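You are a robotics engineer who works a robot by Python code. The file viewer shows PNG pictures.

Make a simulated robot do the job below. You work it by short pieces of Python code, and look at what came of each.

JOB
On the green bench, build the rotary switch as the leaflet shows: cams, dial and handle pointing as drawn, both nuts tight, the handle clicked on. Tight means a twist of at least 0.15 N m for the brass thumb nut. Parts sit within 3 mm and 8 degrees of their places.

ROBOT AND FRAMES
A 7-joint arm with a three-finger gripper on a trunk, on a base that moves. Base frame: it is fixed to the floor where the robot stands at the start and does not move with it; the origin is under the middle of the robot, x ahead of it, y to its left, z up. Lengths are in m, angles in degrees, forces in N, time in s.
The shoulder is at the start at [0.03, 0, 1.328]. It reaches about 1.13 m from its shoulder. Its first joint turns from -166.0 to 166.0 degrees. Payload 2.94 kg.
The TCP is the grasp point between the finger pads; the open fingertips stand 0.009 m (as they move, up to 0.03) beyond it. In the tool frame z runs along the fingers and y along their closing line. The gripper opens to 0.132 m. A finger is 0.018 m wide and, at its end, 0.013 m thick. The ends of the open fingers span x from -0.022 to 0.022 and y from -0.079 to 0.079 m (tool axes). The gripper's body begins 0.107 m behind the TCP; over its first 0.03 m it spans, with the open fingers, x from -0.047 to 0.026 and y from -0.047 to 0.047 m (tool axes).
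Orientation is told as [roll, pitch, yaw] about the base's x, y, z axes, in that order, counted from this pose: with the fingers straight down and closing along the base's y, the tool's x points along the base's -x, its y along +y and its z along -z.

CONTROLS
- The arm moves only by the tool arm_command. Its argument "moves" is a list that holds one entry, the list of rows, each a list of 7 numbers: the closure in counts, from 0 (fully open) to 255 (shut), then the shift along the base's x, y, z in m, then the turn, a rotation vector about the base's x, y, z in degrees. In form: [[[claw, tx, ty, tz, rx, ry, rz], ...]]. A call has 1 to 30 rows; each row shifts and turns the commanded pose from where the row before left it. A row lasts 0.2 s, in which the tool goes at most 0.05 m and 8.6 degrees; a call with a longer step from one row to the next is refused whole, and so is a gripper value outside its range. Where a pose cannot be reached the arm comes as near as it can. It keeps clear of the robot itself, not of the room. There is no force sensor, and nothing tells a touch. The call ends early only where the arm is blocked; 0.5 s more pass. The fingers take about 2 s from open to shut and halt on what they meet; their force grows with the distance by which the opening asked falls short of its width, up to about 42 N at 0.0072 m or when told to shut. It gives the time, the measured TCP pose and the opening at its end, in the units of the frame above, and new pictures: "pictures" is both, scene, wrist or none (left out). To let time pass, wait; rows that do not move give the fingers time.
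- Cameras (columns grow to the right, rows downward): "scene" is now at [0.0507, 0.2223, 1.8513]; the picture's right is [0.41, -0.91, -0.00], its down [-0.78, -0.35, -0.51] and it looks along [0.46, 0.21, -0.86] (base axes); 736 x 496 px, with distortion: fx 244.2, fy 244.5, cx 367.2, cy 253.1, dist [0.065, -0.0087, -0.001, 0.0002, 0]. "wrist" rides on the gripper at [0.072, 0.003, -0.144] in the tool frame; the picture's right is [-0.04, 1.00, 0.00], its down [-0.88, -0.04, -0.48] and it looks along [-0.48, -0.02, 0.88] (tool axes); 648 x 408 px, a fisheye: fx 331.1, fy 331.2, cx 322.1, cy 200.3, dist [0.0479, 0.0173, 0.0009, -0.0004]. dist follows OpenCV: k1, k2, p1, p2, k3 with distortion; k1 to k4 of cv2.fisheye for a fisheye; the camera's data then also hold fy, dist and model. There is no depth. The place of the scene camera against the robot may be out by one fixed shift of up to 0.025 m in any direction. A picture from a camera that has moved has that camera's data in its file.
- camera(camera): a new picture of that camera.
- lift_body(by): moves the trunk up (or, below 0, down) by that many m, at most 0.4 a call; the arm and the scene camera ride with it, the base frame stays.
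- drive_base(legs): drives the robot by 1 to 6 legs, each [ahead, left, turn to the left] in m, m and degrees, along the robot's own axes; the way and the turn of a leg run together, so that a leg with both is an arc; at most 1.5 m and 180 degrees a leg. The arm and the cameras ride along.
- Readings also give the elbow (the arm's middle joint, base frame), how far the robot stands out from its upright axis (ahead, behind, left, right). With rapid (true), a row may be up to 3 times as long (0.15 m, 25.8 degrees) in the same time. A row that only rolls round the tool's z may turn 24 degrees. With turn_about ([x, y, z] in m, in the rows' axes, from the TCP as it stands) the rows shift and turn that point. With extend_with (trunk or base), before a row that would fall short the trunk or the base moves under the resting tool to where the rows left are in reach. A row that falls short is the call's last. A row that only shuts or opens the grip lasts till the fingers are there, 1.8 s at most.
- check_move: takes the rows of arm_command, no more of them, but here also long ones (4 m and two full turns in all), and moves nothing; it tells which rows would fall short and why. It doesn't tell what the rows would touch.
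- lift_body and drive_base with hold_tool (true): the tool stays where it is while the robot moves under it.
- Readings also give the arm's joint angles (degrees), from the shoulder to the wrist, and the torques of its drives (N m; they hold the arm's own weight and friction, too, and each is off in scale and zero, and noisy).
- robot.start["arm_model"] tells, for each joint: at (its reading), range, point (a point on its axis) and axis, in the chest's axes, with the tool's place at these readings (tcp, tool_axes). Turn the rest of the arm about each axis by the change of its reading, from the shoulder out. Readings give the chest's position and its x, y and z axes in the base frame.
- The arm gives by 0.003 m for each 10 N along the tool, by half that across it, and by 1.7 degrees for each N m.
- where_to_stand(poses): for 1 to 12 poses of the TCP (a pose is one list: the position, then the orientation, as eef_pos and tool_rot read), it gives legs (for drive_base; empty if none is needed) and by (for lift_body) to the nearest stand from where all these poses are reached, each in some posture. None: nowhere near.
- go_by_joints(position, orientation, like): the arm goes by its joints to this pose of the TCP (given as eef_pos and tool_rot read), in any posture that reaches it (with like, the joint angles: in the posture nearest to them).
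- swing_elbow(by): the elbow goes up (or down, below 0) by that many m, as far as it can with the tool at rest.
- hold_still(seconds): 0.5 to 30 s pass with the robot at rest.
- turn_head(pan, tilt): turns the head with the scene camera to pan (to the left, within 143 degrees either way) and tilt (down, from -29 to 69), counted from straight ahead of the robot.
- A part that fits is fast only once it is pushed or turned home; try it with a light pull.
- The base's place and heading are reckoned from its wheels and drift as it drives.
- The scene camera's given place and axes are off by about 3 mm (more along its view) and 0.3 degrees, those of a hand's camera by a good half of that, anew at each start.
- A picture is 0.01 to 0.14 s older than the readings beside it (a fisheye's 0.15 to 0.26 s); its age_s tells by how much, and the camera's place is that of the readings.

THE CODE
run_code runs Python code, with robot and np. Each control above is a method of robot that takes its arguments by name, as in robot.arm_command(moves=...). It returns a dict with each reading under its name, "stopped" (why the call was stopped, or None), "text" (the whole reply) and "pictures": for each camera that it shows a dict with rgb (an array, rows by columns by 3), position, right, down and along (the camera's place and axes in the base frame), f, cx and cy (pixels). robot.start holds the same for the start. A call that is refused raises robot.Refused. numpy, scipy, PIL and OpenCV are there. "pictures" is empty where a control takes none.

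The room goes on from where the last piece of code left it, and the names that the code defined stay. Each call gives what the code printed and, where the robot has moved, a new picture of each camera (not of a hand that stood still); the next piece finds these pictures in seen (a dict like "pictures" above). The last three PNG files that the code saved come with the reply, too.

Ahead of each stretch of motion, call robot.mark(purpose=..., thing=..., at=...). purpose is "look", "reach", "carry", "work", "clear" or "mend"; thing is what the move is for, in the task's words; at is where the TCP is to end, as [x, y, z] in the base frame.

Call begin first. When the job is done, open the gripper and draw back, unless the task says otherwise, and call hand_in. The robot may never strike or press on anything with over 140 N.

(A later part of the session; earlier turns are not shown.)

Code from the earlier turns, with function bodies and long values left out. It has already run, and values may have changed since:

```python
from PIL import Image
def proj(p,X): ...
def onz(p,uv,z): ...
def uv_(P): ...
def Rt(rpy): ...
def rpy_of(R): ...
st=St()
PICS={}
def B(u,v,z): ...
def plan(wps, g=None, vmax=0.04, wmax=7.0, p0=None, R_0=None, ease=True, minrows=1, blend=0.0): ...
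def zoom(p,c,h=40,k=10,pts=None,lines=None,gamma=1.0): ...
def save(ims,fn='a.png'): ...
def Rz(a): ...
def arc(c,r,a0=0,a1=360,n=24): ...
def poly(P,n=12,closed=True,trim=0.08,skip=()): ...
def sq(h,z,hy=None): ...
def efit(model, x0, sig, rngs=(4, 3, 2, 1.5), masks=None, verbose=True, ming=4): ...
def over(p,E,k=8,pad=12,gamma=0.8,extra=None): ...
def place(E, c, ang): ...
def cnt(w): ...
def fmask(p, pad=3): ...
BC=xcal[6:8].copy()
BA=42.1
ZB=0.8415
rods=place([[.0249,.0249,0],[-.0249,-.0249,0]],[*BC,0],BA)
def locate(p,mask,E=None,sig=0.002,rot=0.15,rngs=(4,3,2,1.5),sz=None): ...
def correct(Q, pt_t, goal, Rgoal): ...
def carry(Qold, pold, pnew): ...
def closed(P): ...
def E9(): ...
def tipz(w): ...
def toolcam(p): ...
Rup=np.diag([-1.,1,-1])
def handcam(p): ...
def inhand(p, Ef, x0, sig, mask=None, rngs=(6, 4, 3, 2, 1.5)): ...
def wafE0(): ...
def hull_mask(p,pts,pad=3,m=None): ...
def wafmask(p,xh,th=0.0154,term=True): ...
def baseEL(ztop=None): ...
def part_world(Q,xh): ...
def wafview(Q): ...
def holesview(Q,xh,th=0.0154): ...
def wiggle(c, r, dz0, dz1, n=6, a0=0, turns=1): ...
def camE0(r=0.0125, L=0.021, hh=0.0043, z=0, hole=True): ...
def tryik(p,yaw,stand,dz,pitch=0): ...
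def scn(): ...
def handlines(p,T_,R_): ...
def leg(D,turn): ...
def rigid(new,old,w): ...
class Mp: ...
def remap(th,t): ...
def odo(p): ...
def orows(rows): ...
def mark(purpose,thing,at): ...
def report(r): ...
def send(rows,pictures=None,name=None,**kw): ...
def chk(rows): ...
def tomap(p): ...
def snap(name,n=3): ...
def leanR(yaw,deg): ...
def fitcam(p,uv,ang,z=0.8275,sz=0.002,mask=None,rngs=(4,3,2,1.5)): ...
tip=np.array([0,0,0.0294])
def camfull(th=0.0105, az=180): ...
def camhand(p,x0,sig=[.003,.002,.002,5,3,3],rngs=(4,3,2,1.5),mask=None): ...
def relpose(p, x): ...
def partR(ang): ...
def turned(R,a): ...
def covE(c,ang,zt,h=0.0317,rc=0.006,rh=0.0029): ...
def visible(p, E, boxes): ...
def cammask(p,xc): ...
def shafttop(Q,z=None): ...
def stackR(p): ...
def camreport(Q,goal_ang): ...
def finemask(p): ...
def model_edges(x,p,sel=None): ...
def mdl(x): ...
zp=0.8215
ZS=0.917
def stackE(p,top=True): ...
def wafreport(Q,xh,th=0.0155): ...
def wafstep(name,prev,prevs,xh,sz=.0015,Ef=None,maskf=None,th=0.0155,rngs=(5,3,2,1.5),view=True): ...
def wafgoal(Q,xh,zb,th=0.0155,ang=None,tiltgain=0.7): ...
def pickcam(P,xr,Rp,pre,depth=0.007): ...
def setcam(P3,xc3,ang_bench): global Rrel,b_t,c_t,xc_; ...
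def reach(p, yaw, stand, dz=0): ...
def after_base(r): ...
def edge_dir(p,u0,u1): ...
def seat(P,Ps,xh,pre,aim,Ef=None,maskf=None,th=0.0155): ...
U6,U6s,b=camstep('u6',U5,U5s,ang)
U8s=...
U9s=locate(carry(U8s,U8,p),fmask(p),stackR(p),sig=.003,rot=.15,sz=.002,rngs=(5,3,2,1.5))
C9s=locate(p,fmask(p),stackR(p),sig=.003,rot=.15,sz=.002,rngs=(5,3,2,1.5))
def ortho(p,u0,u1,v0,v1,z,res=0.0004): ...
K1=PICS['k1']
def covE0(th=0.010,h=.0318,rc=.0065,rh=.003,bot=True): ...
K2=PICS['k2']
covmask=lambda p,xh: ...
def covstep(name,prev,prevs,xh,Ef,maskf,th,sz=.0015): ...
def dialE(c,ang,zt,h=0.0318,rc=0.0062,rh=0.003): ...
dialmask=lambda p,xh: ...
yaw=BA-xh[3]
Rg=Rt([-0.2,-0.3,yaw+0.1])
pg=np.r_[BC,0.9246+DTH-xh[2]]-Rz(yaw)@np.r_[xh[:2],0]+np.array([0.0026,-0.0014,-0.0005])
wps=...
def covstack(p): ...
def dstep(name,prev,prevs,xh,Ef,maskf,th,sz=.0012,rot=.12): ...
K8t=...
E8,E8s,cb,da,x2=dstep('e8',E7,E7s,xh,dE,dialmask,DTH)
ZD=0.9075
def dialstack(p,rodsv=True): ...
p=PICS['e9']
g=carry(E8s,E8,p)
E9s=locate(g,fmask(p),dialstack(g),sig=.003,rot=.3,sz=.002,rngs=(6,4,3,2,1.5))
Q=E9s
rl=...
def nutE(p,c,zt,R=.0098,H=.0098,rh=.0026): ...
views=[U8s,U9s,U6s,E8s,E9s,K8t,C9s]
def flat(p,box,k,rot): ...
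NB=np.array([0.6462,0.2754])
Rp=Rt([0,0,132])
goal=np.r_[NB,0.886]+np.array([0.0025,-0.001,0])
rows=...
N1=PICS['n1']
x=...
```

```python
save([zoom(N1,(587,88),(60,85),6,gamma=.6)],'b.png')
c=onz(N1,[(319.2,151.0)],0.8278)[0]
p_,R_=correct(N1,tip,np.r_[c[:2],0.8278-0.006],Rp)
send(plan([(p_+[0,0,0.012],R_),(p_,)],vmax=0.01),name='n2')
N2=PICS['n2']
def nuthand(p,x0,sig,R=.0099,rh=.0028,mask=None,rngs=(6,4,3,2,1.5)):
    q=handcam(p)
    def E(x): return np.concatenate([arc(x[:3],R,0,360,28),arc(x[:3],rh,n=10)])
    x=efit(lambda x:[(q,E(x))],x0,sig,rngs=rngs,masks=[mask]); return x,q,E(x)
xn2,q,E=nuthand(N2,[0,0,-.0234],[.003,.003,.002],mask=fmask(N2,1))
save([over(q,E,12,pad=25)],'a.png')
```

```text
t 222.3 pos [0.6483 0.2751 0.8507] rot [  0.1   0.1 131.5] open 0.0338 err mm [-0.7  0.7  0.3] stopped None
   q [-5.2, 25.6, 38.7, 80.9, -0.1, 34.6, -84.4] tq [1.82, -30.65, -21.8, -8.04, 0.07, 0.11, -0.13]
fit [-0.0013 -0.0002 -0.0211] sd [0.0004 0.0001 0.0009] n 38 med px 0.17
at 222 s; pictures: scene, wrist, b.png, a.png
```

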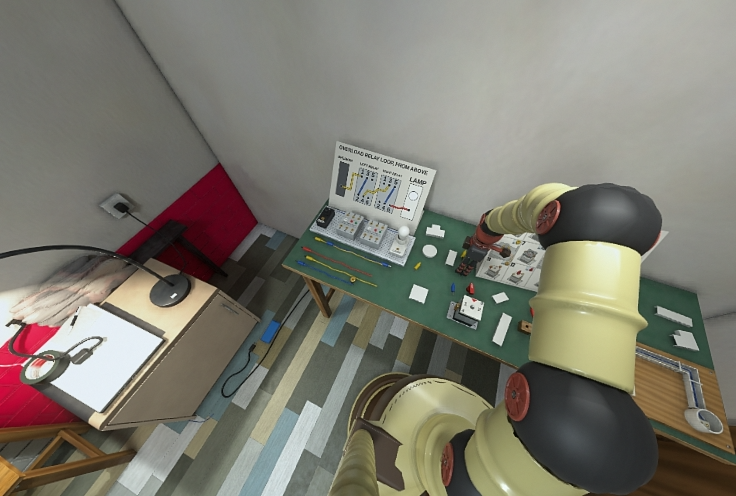

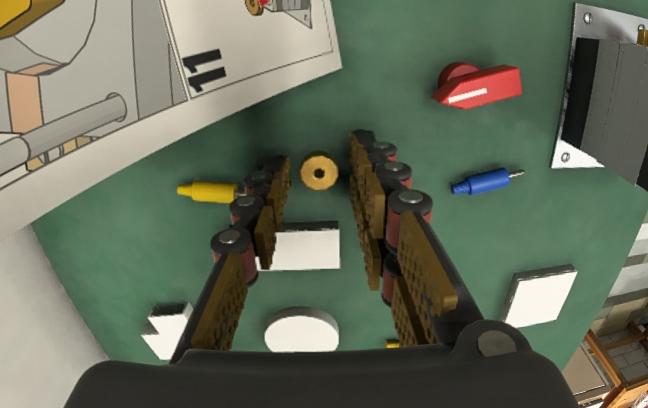

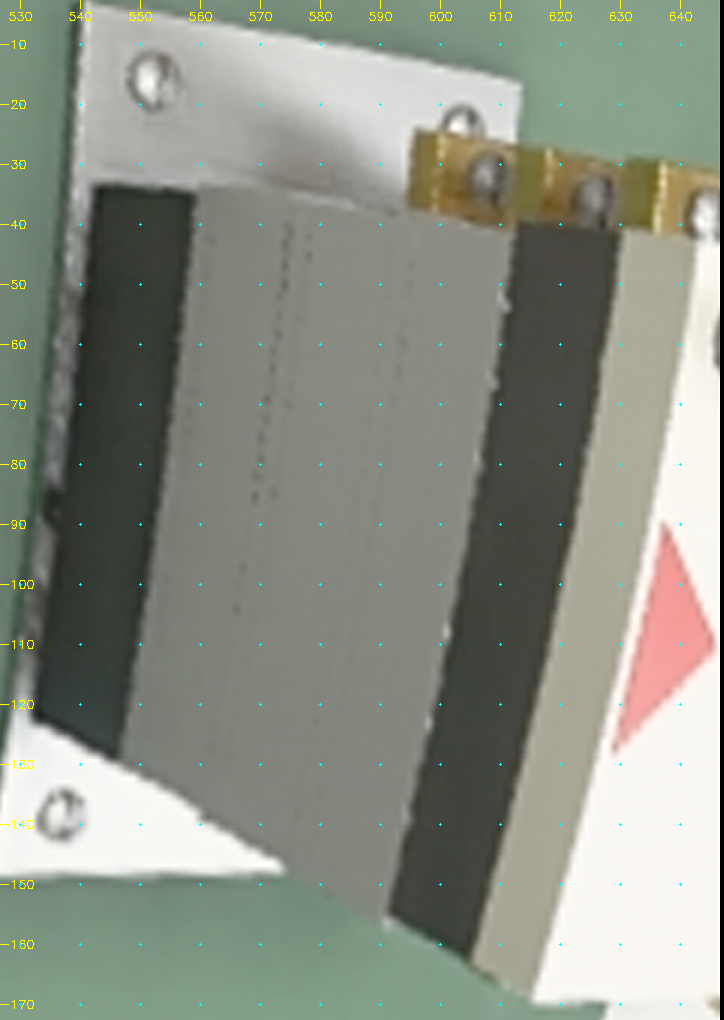

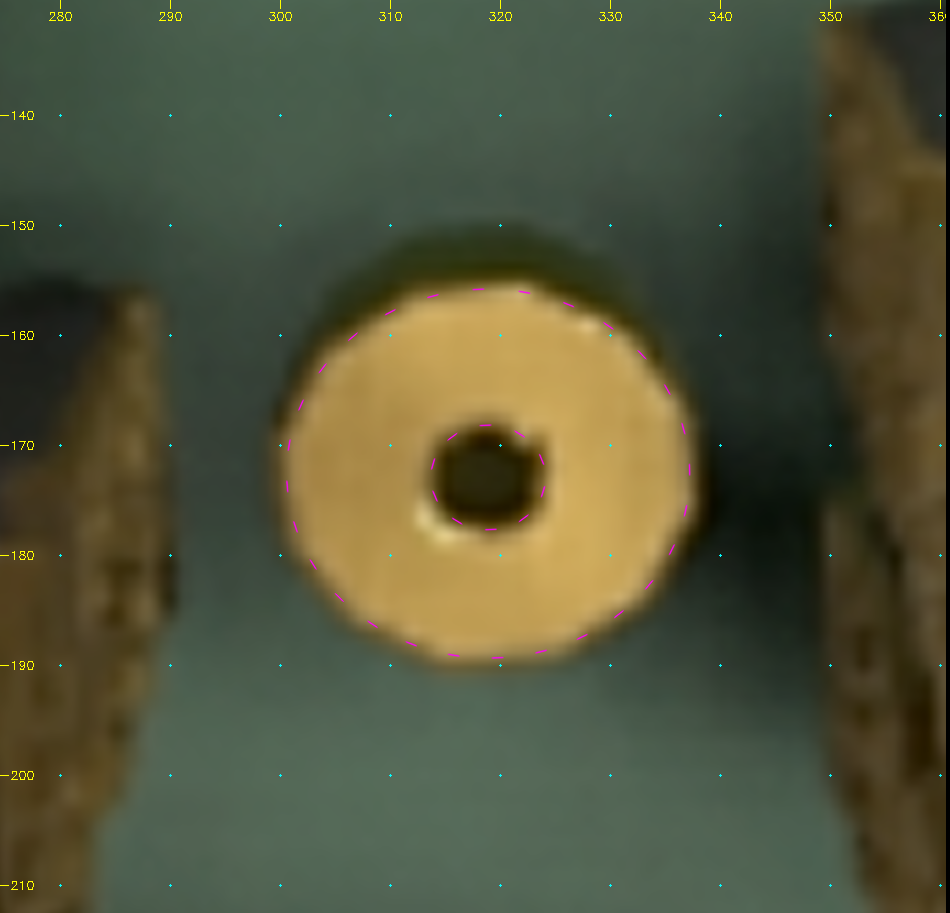

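```python
send([[cnt(0.0155),0,0,0,0,0,0],[cnt(0.0155),0,0,0,0,0,0]],name='n3')
N3=PICS['n3']
xn3,q,E=nuthand(N3,[0,0,-.0229],[.003,.003,.001],mask=fmask(N3,0))
save([over(q,E,12,pad=25)],'a.png')
```

```text
t 224.0 pos [0.649  0.2751 0.8502] rot [  0.2   0.2 131.5] open 0.0197 err mm [ 0.   0.7 -0.2] stopped None
   q [-5.2, 25.6, 38.6, 80.9, -0.2, 34.9, -84.2] tq [1.75, -31.27, -21.91, -7.72, 0.02, 0.12, -0.13]
fit [-0.0003  0.0009 -0.0222] sd [0.0004 0.0001 0.0008] n 31 med px 0.24
at 224 s; pictures: scene, wrist, a.png
```

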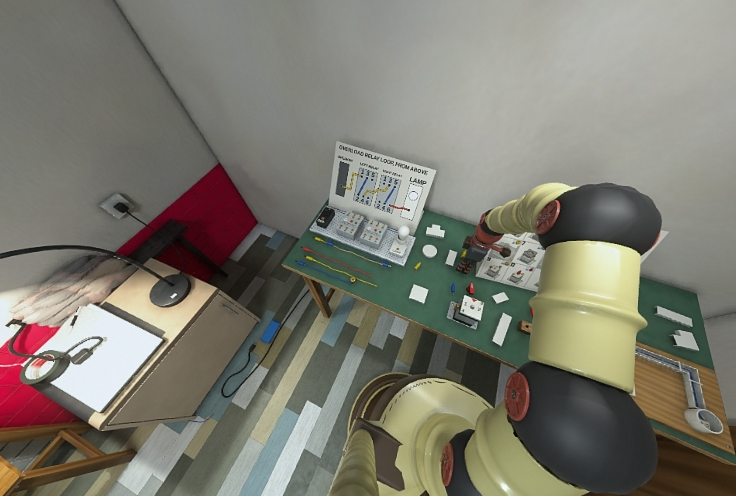

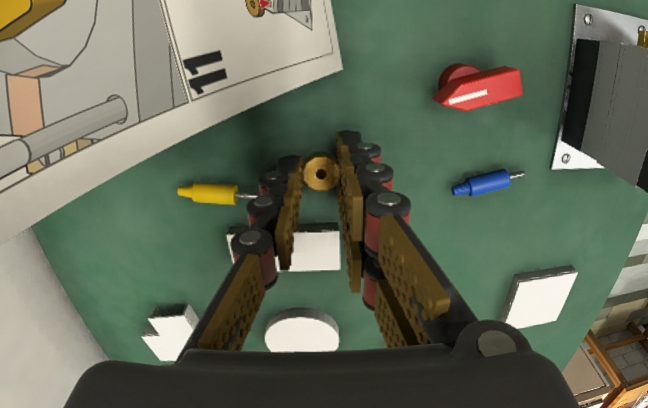

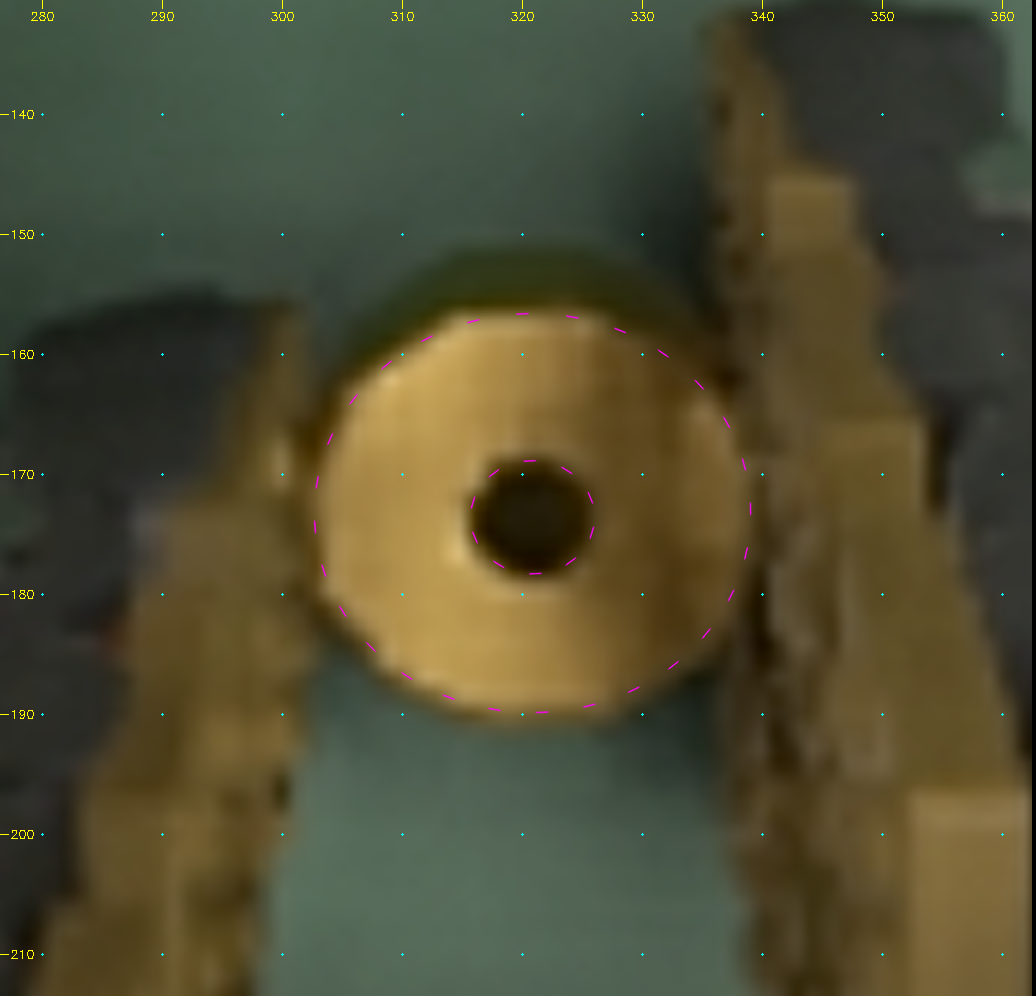

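```python
NH=0.0095; xn=np.array([0,0.0009,-0.0228])
R1=rods[1][:2].copy(); R0=rods[0][:2].copy()
yaw=210; Rg=Rt([0,0,yaw])
pg=np.r_[R1,0.9166+0.006+NH-xn[2]]-Rz(yaw)@np.r_[xn[:2],0]+np.array([0.003,-0.0013,-0.0005])
wps=[(st.p+B(0,-0.003,0.04),),(B(0.225,0.60,0.955),Rt([0,0,155])),(pg+B(-0.004,0.03,0.018),Rt([0,0,200])),(pg+[0,0,0.008],Rg),(pg,)]
rows=plan(wps,vmax=0.03,blend=0.7,wmax=8)
print(len(rows),chk(rows))
mark('carry','first thumb nut',np.r_[R1,0.948])
send(rows,name='n4')
def nutmask(p,xn):
    q=handcam(p); P=arc(xn[:3],.0105,n=16)[:,0]; return hull_mask(q,np.r_[P,P-[0,0,NH]],2,fmask(p,2))
def nstep(name,prev,prevs,xn,rod,rot=.2,sz=.002,rngs=(6,4,3,2,1.5),extra=None,view=True,held=True):
    p=PICS[name]; g=p if prev is None else carry(prevs,prev,p); m=nutmask(p,xn)
    if extra is not None: m=hull_mask(g,extra,3,m)
    Q=locate(g,m,dialstack(g),sig=.003,rot=rot,sz=sz,rngs=rngs)
    x2,q,E=nuthand(p,xn,[.001,.001,.0004],mask=fmask(p,0),rngs=(3,2,1.5))
    Rh=Q['Rt']@Rup.T; b=Q['T']+Rh@(np.array(x2)-[0,0,NH])
    print('nut bottom z %.4f (%.1f mm above tip)'%(b[2],(b[2]-0.9166)*1000),'offset uv mm',((uv_(b)-uv_(rod))*1000).round(2),'tilt',np.degrees(Rh[:2,2]).round(2))
    if view:
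        rl=[proj(Q,place(arc([0,0,0.9166],.0016,n=16)[:,0],[*r[:2],0],BA)) for r in rods]+[proj(Q,place(closed(sq(.0027,ZS)),[*BC,0],BA))]
        save([zoom(Q,(320,150),(115,115),4,lines=rl+[proj(Q,np.array([e[0],e[0]+(e[1]-e[0])/np.linalg.norm(e[1]-e[0])*0.001])) for e in dialstack(Q)]),zoom(Q,(321,168),(22,28),14,gamma=.6,lines=rl+[proj(q,closed(arc(np.array(x2)-[0,0,NH],.0026,n=16)[:,0]))])],'a.png')
    return p,Q,b
N4,N4s,b=nstep('n4',None,None,xn,R1,rot=.3,rngs=(8,6,4,3,2,1.5))
```

```text
Traceback (most recent call last):
  File "code136", line 3, in <module>
    yaw=210; Rg=Rt([0,0,yaw])
                ~~^^^^^^^^^^^
  File "code5", line 3, in Rt
    def Rt(rpy): return Rot.from_euler('xyz',rpy,degrees=True).as_matrix()@R0
                        ~~~~~~~~~~~~~~~~~~~~~~~~~~~~~~~~~~~~~~~~~~~~~~~~~~^~~
ValueError: matmul: Input operand 1 has a mismatch in its core dimension 0, with gufunc signature (n?,k),(k,m?)->(n?,m?) (size 2 is different from 3)
at 224 s; pictures: none, as the robot has not moved
```

```python
R0=np.diag([-1.,1.,-1.]); print(Rup, rpy_of(st.R))
ROD1=rods[1][:2].copy(); ROD0=rods[0][:2].copy()
yaw=210; Rg=Rt([0,0,yaw])
pg=np.r_[ROD1,0.9166+0.006+NH-xn[2]]-Rz(yaw)@np.r_[xn[:2],0]+np.array([0.003,-0.0013,-0.0005])
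wps=[(st.p+B(0,-0.003,0.04),),(B(0.225,0.60,0.955),Rt([0,0,155])),(pg+B(-0.004,0.03,0.018),Rt([0,0,200])),(pg+[0,0,0.008],Rg),(pg,)]
rows=plan(wps,vmax=0.03,blend=0.7,wmax=8)
print(len(rows)); assert chk(rows)
def nutmask(p,xn):
    q=handcam(p); P=arc(xn[:3],.0105,n=16)[:,0]; return hull_mask(q,np.r_[P,P-[0,0,NH]],2,fmask(p,2))
def nstep(name,prev,prevs,xn,rod,rot=.2,sz=.002,rngs=(6,4,3,2,1.5),extra=None,view=True,held=True):
    p=PICS[name]; g=p if prev is None else carry(prevs,prev,p); m=nutmask(p,xn)
    if extra is not None: m=hull_mask(g,extra,3,m)
    Q=locate(g,m,dialstack(g),sig=.003,rot=rot,sz=sz,rngs=rngs)
    x2,q,E=nuthand(p,xn,[.001,.001,.0004],mask=fmask(p,0),rngs=(3,2,1.5))
    Rh=Q['Rt']@Rup.T; b=Q['T']+Rh@(np.array(x2)-[0,0,NH])
    print('nut bottom z %.4f (%.1f mm above tip)'%(b[2],(b[2]-0.9166)*1000),'offset uv mm',((uv_(b)-uv_(rod))*1000).round(2),'tilt',np.degrees(Rh[:2,2]).round(2))
    if view:
        rl=[proj(Q,place(arc([0,0,0.9166],.0016,n=16)[:,0],[*r[:2],0],BA)) for r in rods]+[proj(Q,place(closed(sq(.0027,ZS)),[*BC,0],BA))]
        save([zoom(Q,(320,150),(115,115),4,lines=rl+[proj(Q,np.array([e[0],e[0]+(e[1]-e[0])/np.linalg.norm(e[1]-e[0])*0.001])) for e in dialstack(Q)]),zoom(Q,(321,168),(22,28),14,gamma=.6,lines=rl+[proj(q,closed(arc(np.array(x2)-[0,0,NH],.0026,n=16)[:,0]))])],'a.png')
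    return p,Q,b
mark('carry','first thumb nut',np.r_[ROD1,0.948])
send(rows,name='n4')
N4,N4s,b=nstep('n4',None,None,xn,ROD1,rot=.3,rngs=(8,6,4,3,2,1.5))
```

```text
[[-1.  0.  0.]
 [ 0.  1.  0.]
 [ 0.  0. -1.]] [ -0.0299  -0.0663 131.7837]
13
every row is in reach
t 227.1 pos [0.5057 0.12   0.9541] rot [   0.1   -0.3 -149.9] open 0.0197 err mm [-1.4  0.6 -0.3] stopped None
   q [-4.9, -8.1, 42.7, 114.4, 0.1, 31.0, -163.3] tq [2.22, -16.32, -18.29, -7.07, 0.14, 0.09, -0.19]
fit [-0.0027  0.0024  0.0026  0.1048 -0.7599 -0.1753] sd [0.0001 0.0001 0.0003 0.083  0.0826 0.1237] n 82 med px 0.13
tcp [0.5027 0.1222 0.9564] cmd [0.5072 0.1194 0.9544] true-cmd mm [-4.5  2.8  2. ] rpy [   0.35    0.5  -150.06]
fit [ 0.0002  0.0007 -0.0228] sd [0.0002 0.0001 0.0004] n 30 med px 0.2
nut bottom z 0.9242 (7.6 mm above tip) offset uv mm [-2.05  0.01] tilt [-0.6   0.05]
at 227 s; pictures: scene, wrist, a.png
```

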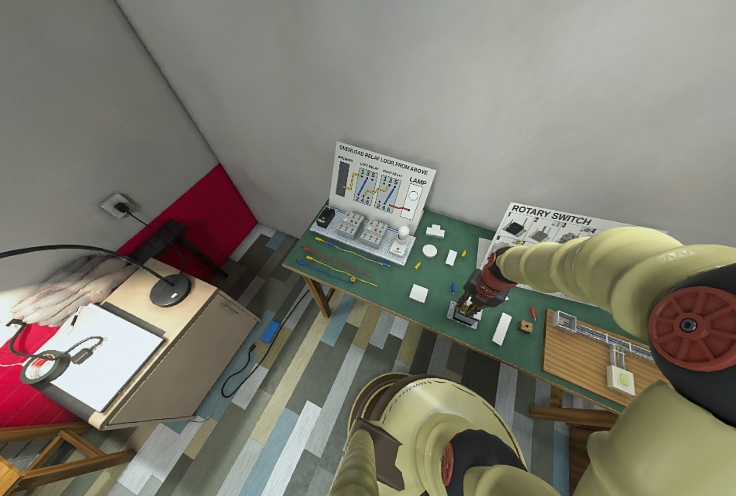

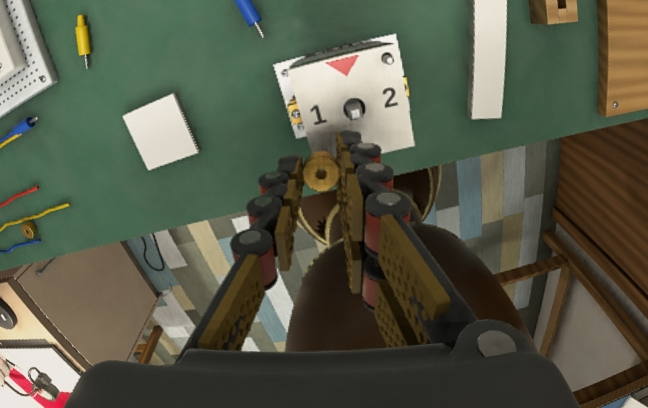

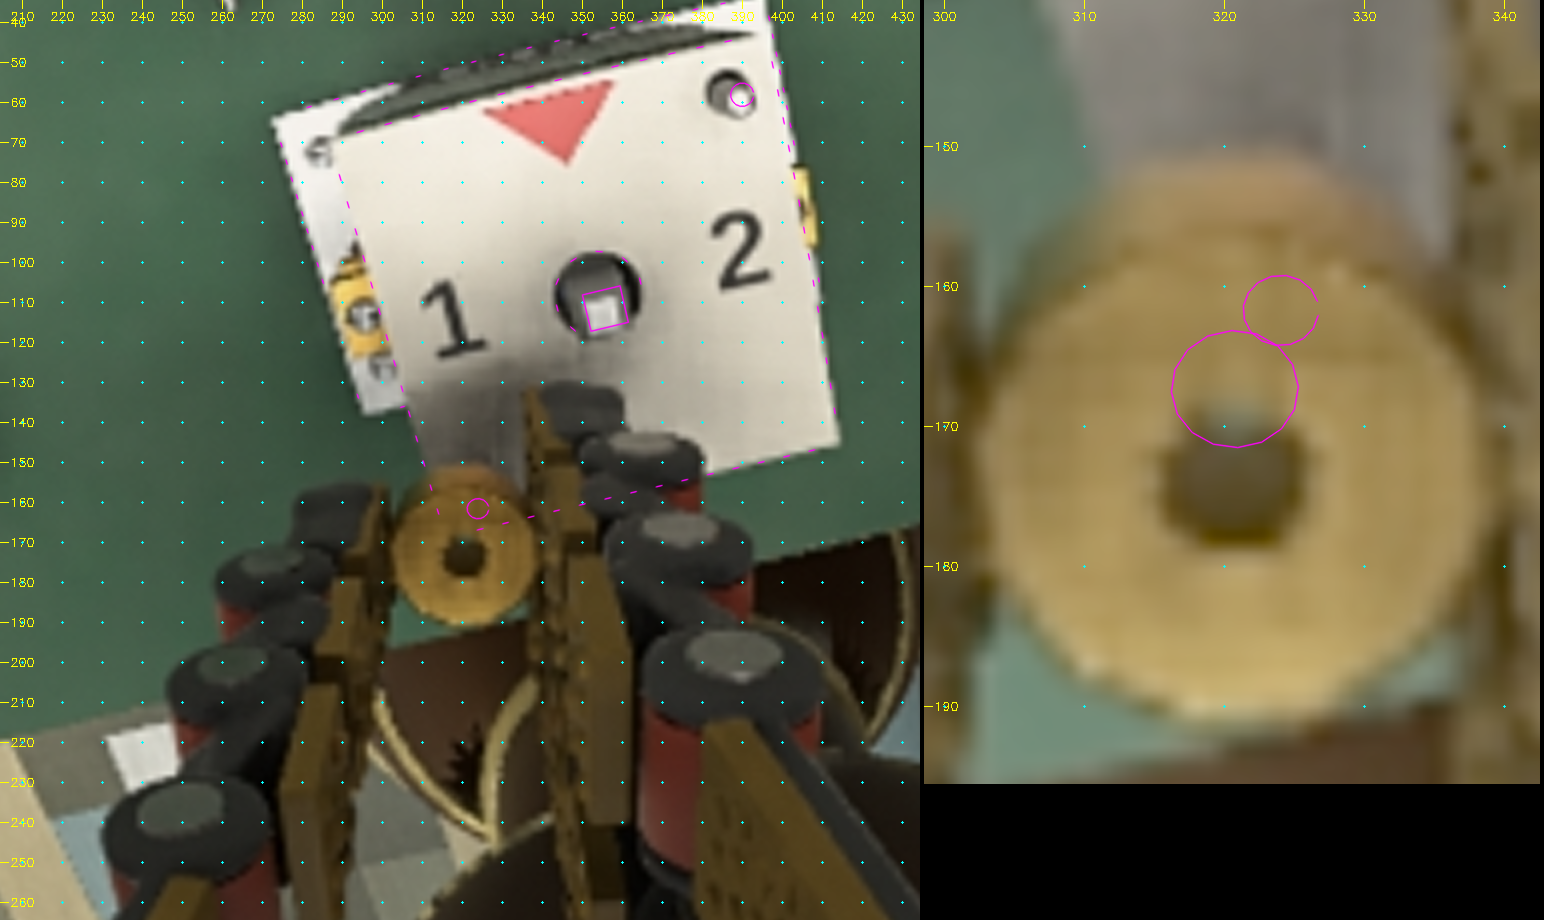

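```python
xn=np.array([0.0001,0.0008,-0.0228])
ROD1d=ROD1+B(-0.0002,-0.0006,0)[:2]; ROD0d=ROD0+B(-0.0002,-0.0005,0)[:2]
d=B(0.0013,-0.0004,0)
send(plan([(st.p+d+[0,0,-0.002],),(st.p+d+[0,0,-0.0055],)],vmax=0.002),name='n5')
N5,N5s,b=nstep('n5',N4,N4s,xn,ROD1d)
```

```text
t 228.5 pos [0.5083 0.118  0.9509] rot [  -0.2    0.2 -150. ] open 0.0197 err mm [ 0.6 -0.2  2. ] stopped None
   q [-4.5, -8.0, 43.2, 114.5, 0.4, 29.9, -163.9] tq [1.78, -15.48, -18.05, -7.25, -0.02, 0.09, -0.15]
fit [-0.0011  0.0006 -0.0034 -0.3021  0.1278  0.0413] sd [0.0001 0.0001 0.0003 0.0804 0.0792 0.1118] n 80 med px 0.15
tcp [0.5036 0.1213 0.9493] cmd [0.5077 0.1182 0.9489] true-cmd mm [-4.1  3.1  0.4] rpy [   0.27    0.65 -150.13]
fit [ 0.0002  0.0008 -0.0228] sd [0.0002 0.0001 0.0004] n 30 med px 0.27
nut bottom z 0.9171 (0.5 mm above tip) offset uv mm [-0.51  0.7 ] tilt [-0.7  -0.09]
at 228 s; pictures: scene, wrist, a.png
```

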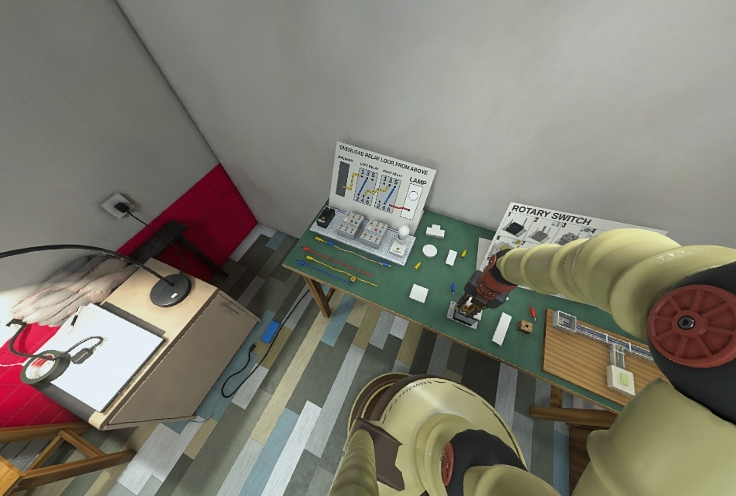

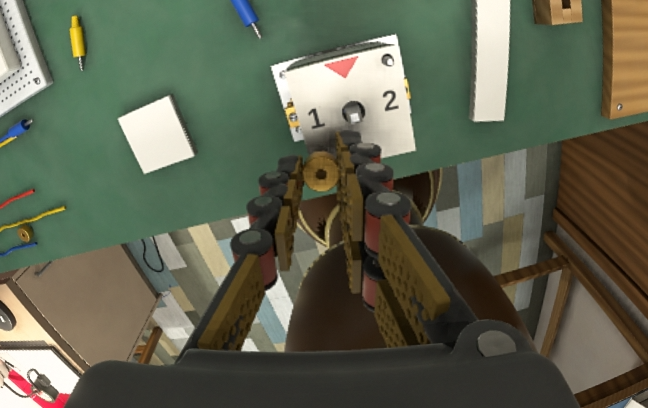

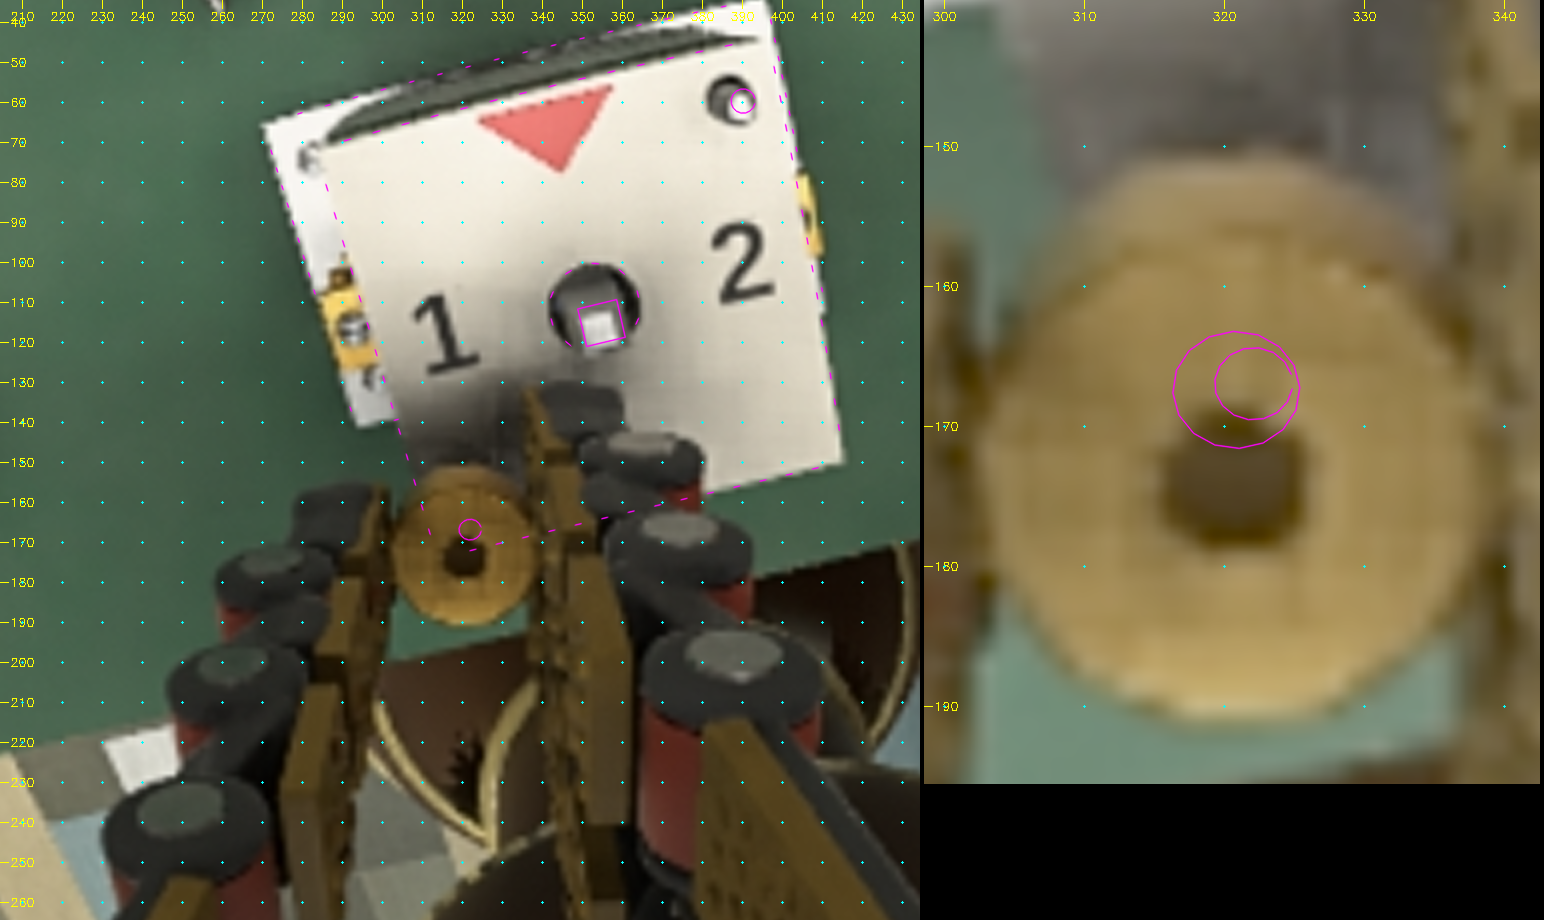

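```python
d=B(0.0003,-0.0004,0)
send(plan([(st.p+d+[0,0,-0.0005],),(st.p+d+[0,0,-0.0045],)],vmax=0.0015),name='n6')
N6,N6s,b=nstep('n6',N5,N5s,xn,ROD1d)
```

```text
t 229.5 pos [0.5072 0.1186 0.9461] rot [  -0.1    0.1 -149.8] open 0.0197 err mm [-0.4  0.9  1.7] stopped None
   q [-4.5, -7.5, 43.5, 114.3, 0.5, 29.5, -164.0] tq [3.0, -15.59, -18.43, -7.92, -0.07, -0.41, -0.2]
fit [-0.0003 -0.0003 -0.0003  0.215  -0.1034 -0.0224] sd [0.0001 0.0001 0.0003 0.0804 0.0785 0.1137] n 79 med px 0.17
tcp [0.5029 0.1207 0.9455] cmd [0.5077 0.1177 0.9444] true-cmd mm [-4.7  3.   1.1] rpy [   0.18    0.73 -150.09]
fit [ 0.0003  0.0007 -0.0227] sd [0.0002 0.0001 0.0004] n 30 med px 0.21
nut bottom z 0.9132 (-3.4 mm above tip) offset uv mm [-0.64 -0.29] tilt [-0.72 -0.21]
at 230 s; pictures: scene, wrist, a.png
```

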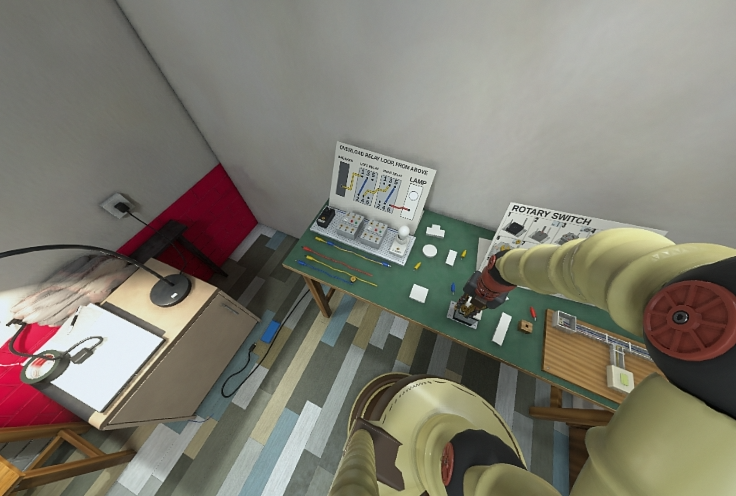

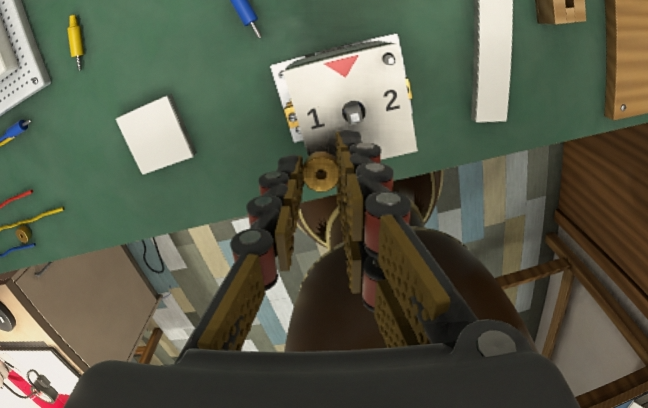

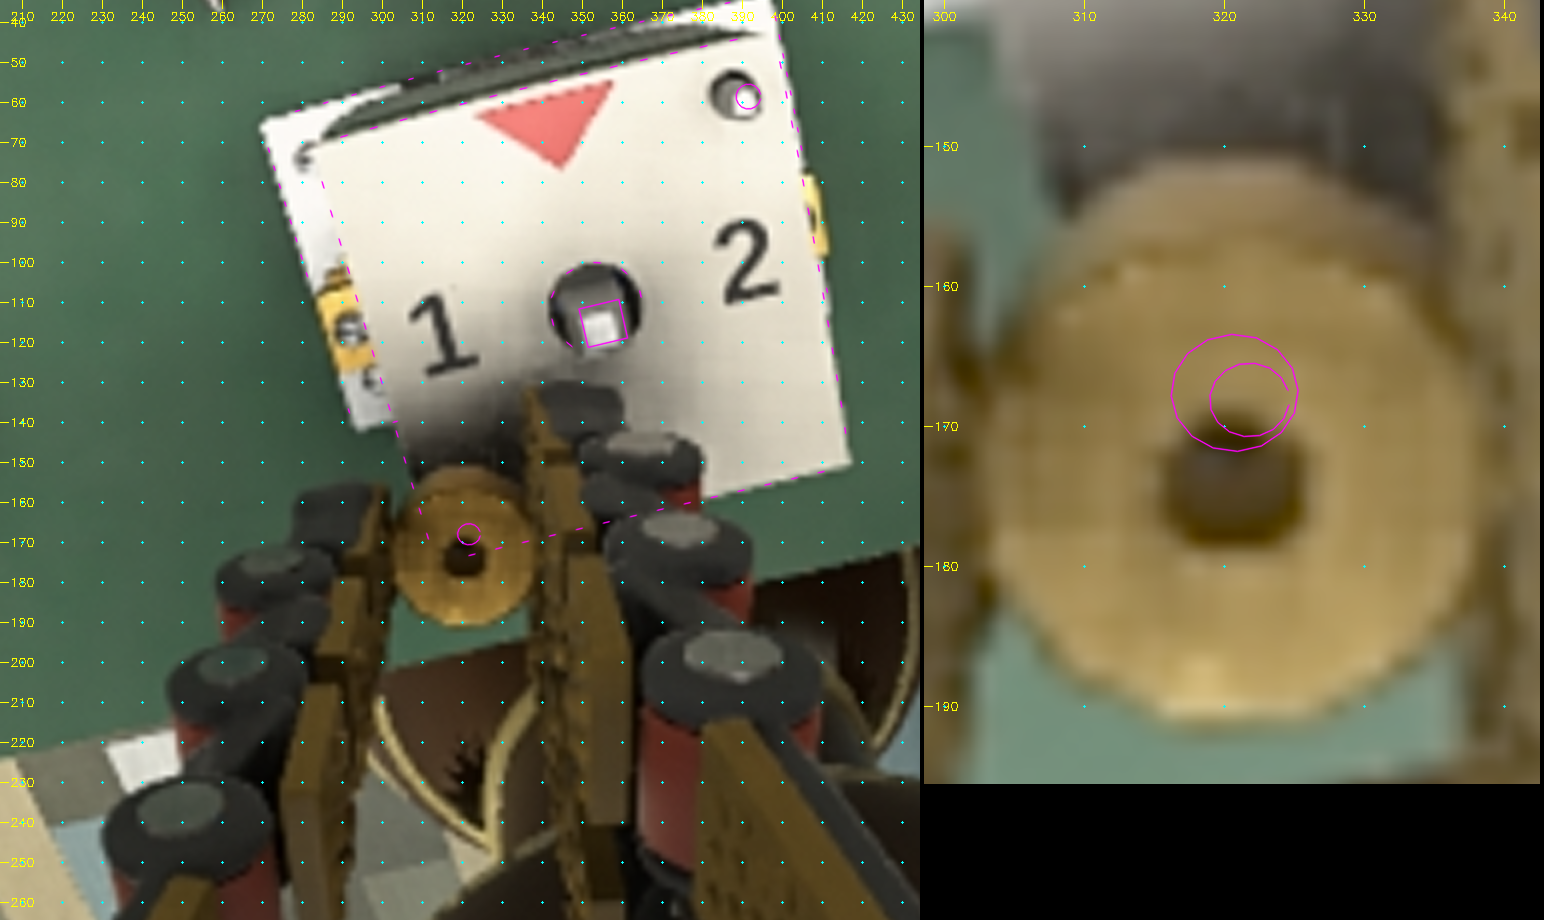

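```python
send([[st.g,0,0,-0.0012,0,0,0],[st.g,0,0,-0.0012,0,0,0],[st.g,0,0,0,0,0,0]],name='n7')
N7,N7s,b=nstep('n7',N6,N6s,xn,ROD1d)
```

```text
t 230.2 pos [0.5063 0.1198 0.9426] rot [  -0.1    0.1 -149.8] open 0.0197 err mm [-1.3  2.1  0.6] stopped None
   q [-4.5, -7.2, 43.7, 114.2, 0.6, 29.1, -164.1] tq [3.2, -15.77, -18.86, -8.47, -0.2, -0.59, -0.19]
fit [ 0.0002 -0.0012  0.0019  0.0839 -0.0614 -0.0714] sd [0.0001 0.0001 0.0003 0.08   0.0783 0.1123] n 78 med px 0.17
tcp [0.5029 0.1204 0.9433] cmd [0.5077 0.1177 0.942 ] true-cmd mm [-4.8  2.7  1.3] rpy [   0.11    0.79 -150.12]
fit [ 0.0006  0.0008 -0.0227] sd [0.0002 0.0001 0.0004] n 31 med px 0.13
nut bottom z 0.9111 (-5.5 mm above tip) offset uv mm [-0.53 -0.78] tilt [-0.74 -0.3 ]
at 230 s; pictures: scene, wrist, a.png
```

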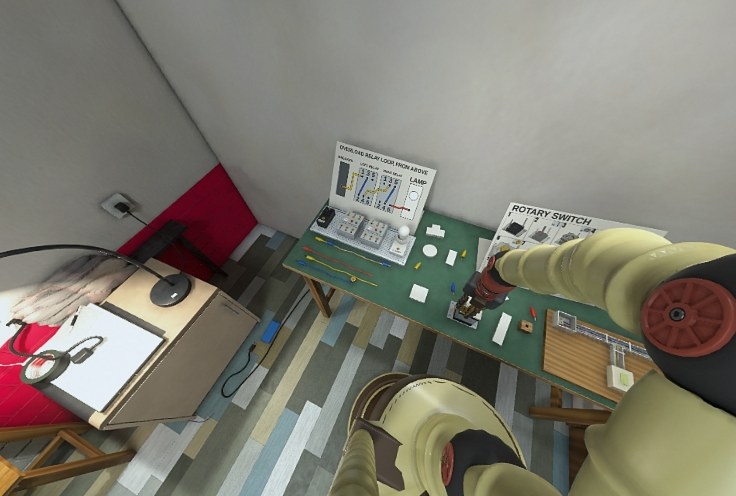

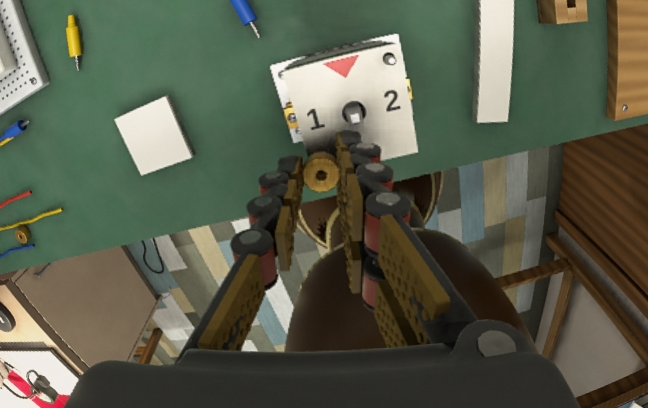

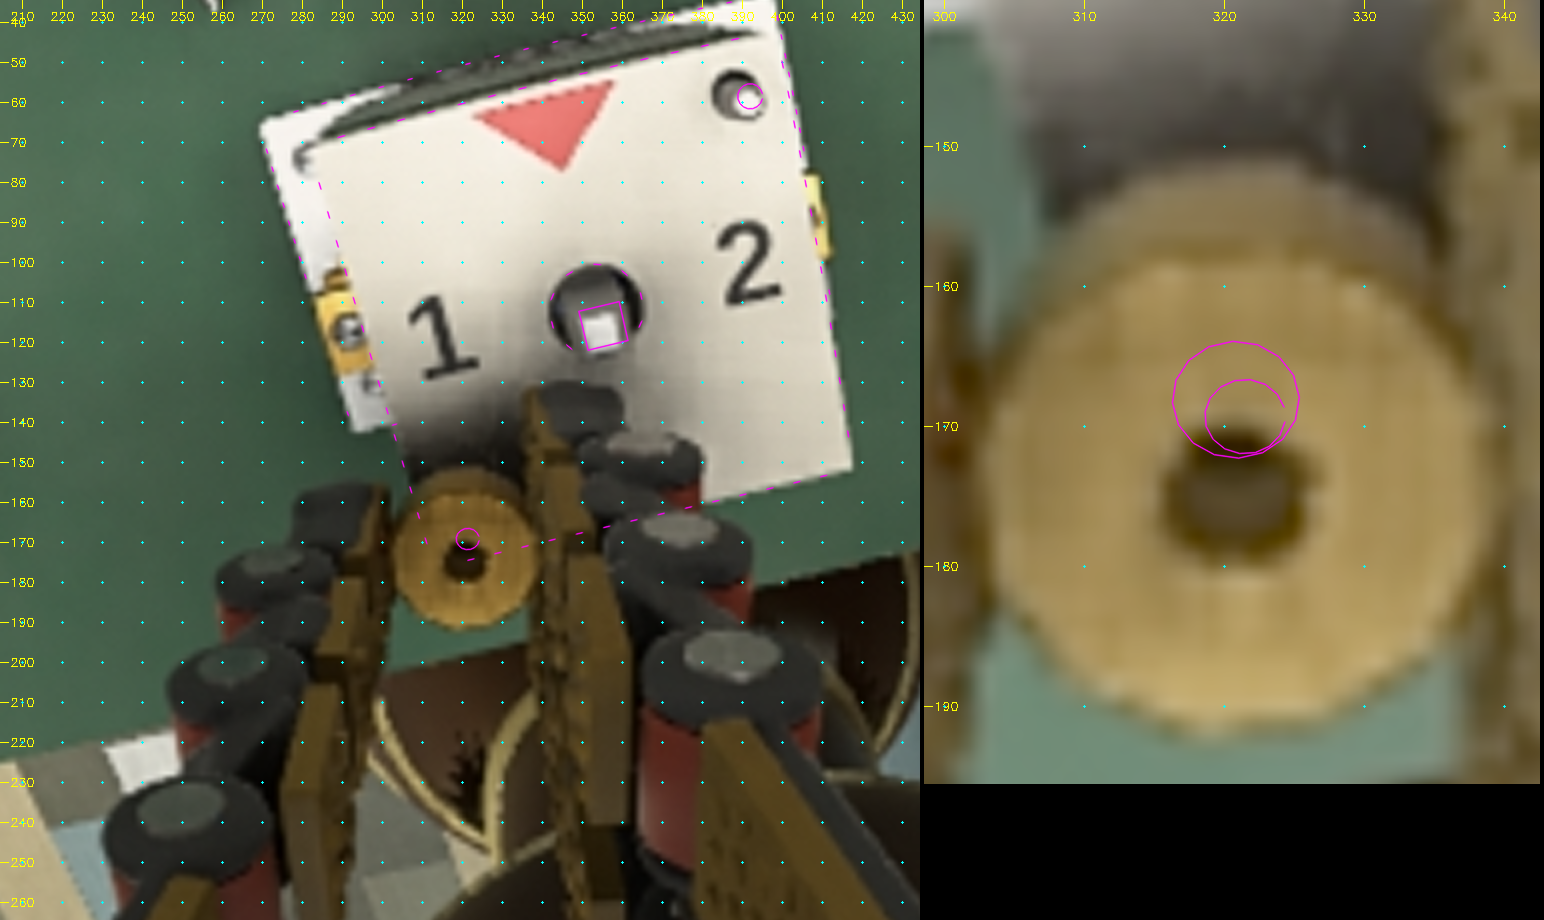

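```python
d=B(-0.0006,-0.0005,0)
send([[st.g,*np.round(d+[0,0,-0.0008],6),0,0,0],[st.g,0,0,-0.0012,0,0,0],[st.g,0,0,0,0,0,0]],name='n8')
N8,N8s,b=nstep('n8',N7,N7s,xn,ROD1d)
```

```text
t 230.9 pos [0.5062 0.1198 0.9426] rot [  -0.1    0.2 -150. ] open 0.0197 err mm [-0.6  2.   2.6] stopped None
   q [-4.6, -7.3, 43.8, 114.3, 0.5, 28.9, -163.8] tq [2.0, -15.19, -17.07, -6.11, 0.02, -0.12, -0.17]
fit [ 0.0007 -0.0011 -0.0012 -0.047   0.0774  0.1175] sd [0.0001 0.0001 0.0003 0.0759 0.074  0.1094] n 83 med px 0.15
tcp [0.5026 0.1205 0.9423] cmd [0.5069 0.1178 0.94  ] true-cmd mm [-4.3  2.6  2.3] rpy [   0.08    0.82 -150.2 ]
fit [ 0.0008  0.0008 -0.0228] sd [0.0002 0.0001 0.0004] n 32 med px 0.16
nut bottom z 0.9099 (-6.7 mm above tip) offset uv mm [-0.84 -1.1 ] tilt [-0.75 -0.33]
at 231 s; pictures: scene, wrist, a.png
```

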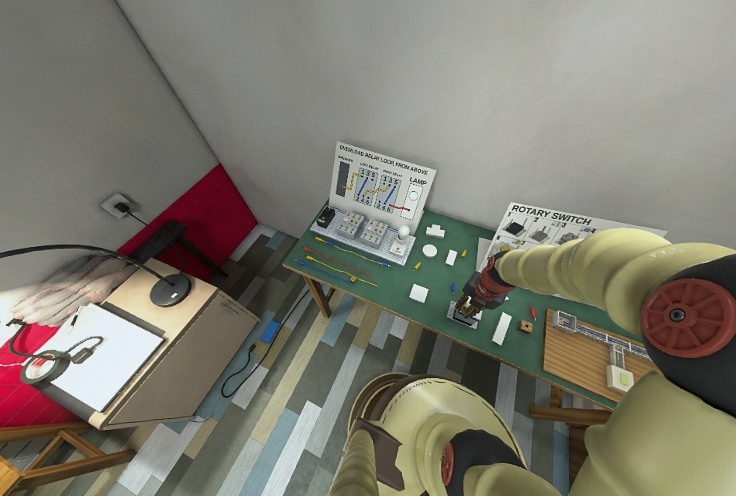

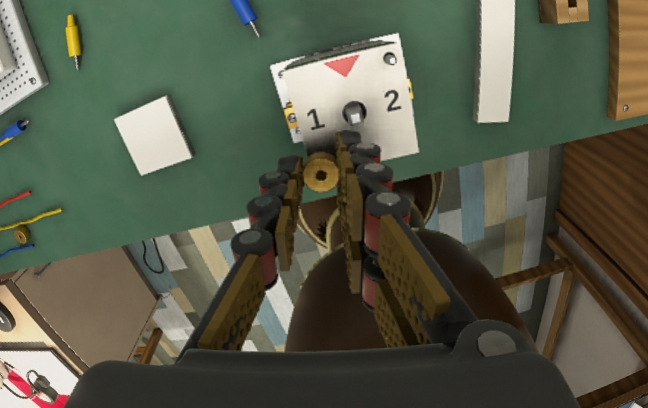

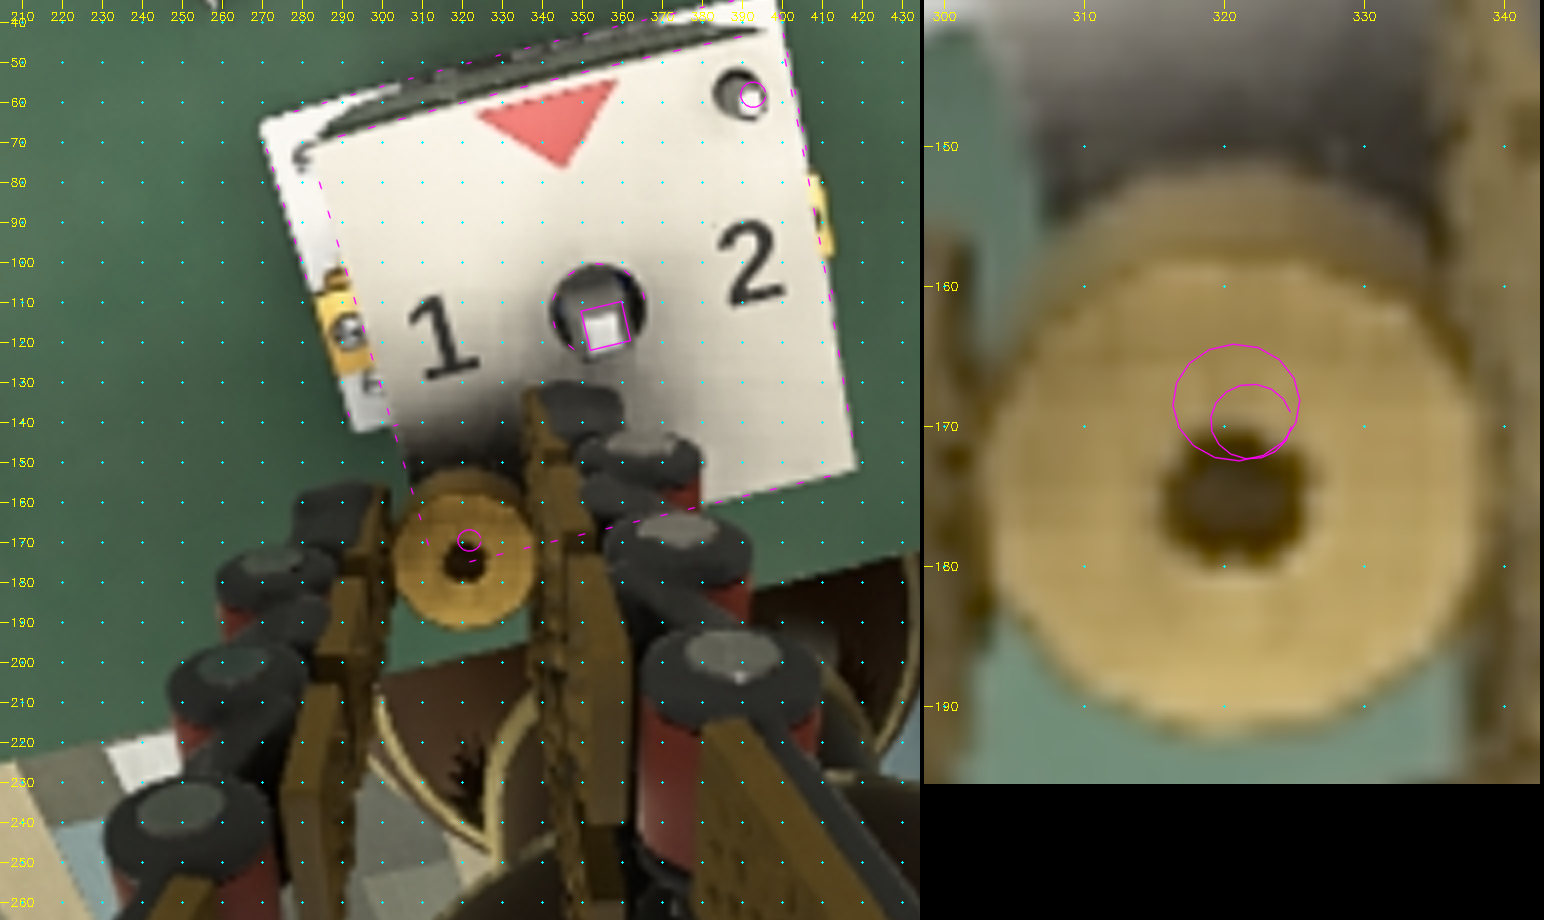

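```python
def rollrows(deg,g=None,step=22):
    # positive = clockwise seen from above
    g=st.g if g is None else g
    n=int(np.ceil(abs(deg)/step+ (1 if abs(deg)>step else 0))); w=np.ones(n)
    if n>=3: w[0]=w[-1]=0.5
    w=w/w.sum()*deg; z=st.R[:,2]
    return [[g,0,0,0]+[round(float(v),6) for v in z*a] for a in w]
def yawnow(): return rpy_of(st.R)[2]
mark('work','first thumb nut',st.p)
sh=st.R[:,1]*0.0004
send([[st.g,*np.round(sh,6),0,0,0]]+rollrows(120),name='n9')
N9,N9s,b=nstep('n9',N8,N8s,xn,ROD1d,rot=.3)
```

```text
t 232.9 pos [0.5068 0.1195 0.9438] rot [-0.3  0.2 89.8] open 0.0193 err mm [-0.2  2.1  3.8] stopped None
   q [-4.9, -6.9, 43.5, 114.2, -0.6, 29.1, -42.5] tq [1.19, -13.87, -16.23, -5.67, 0.59, 0.08, -0.19]
fit [ 0.0008  0.0032 -0.0017 -0.3367  0.2607  0.9288] sd [0.0002 0.0003 0.0005 0.1469 0.1432 0.2539] n 68 med px 0.55
tcp [0.505  0.1232 0.9411] cmd [0.5071 0.1175 0.94  ] true-cmd mm [-2.1  5.8  1.1] rpy [-0.78  0.54 90.67]
fit [ 0.0008  0.0009 -0.0228] sd [0.0002 0.0001 0.0004] n 28 med px 0.27
nut bottom z 0.9088 (-7.8 mm above tip) offset uv mm [-2.66  3.04] tilt [-0.79  0.54]
at 233 s; pictures: scene, wrist, a.png
```

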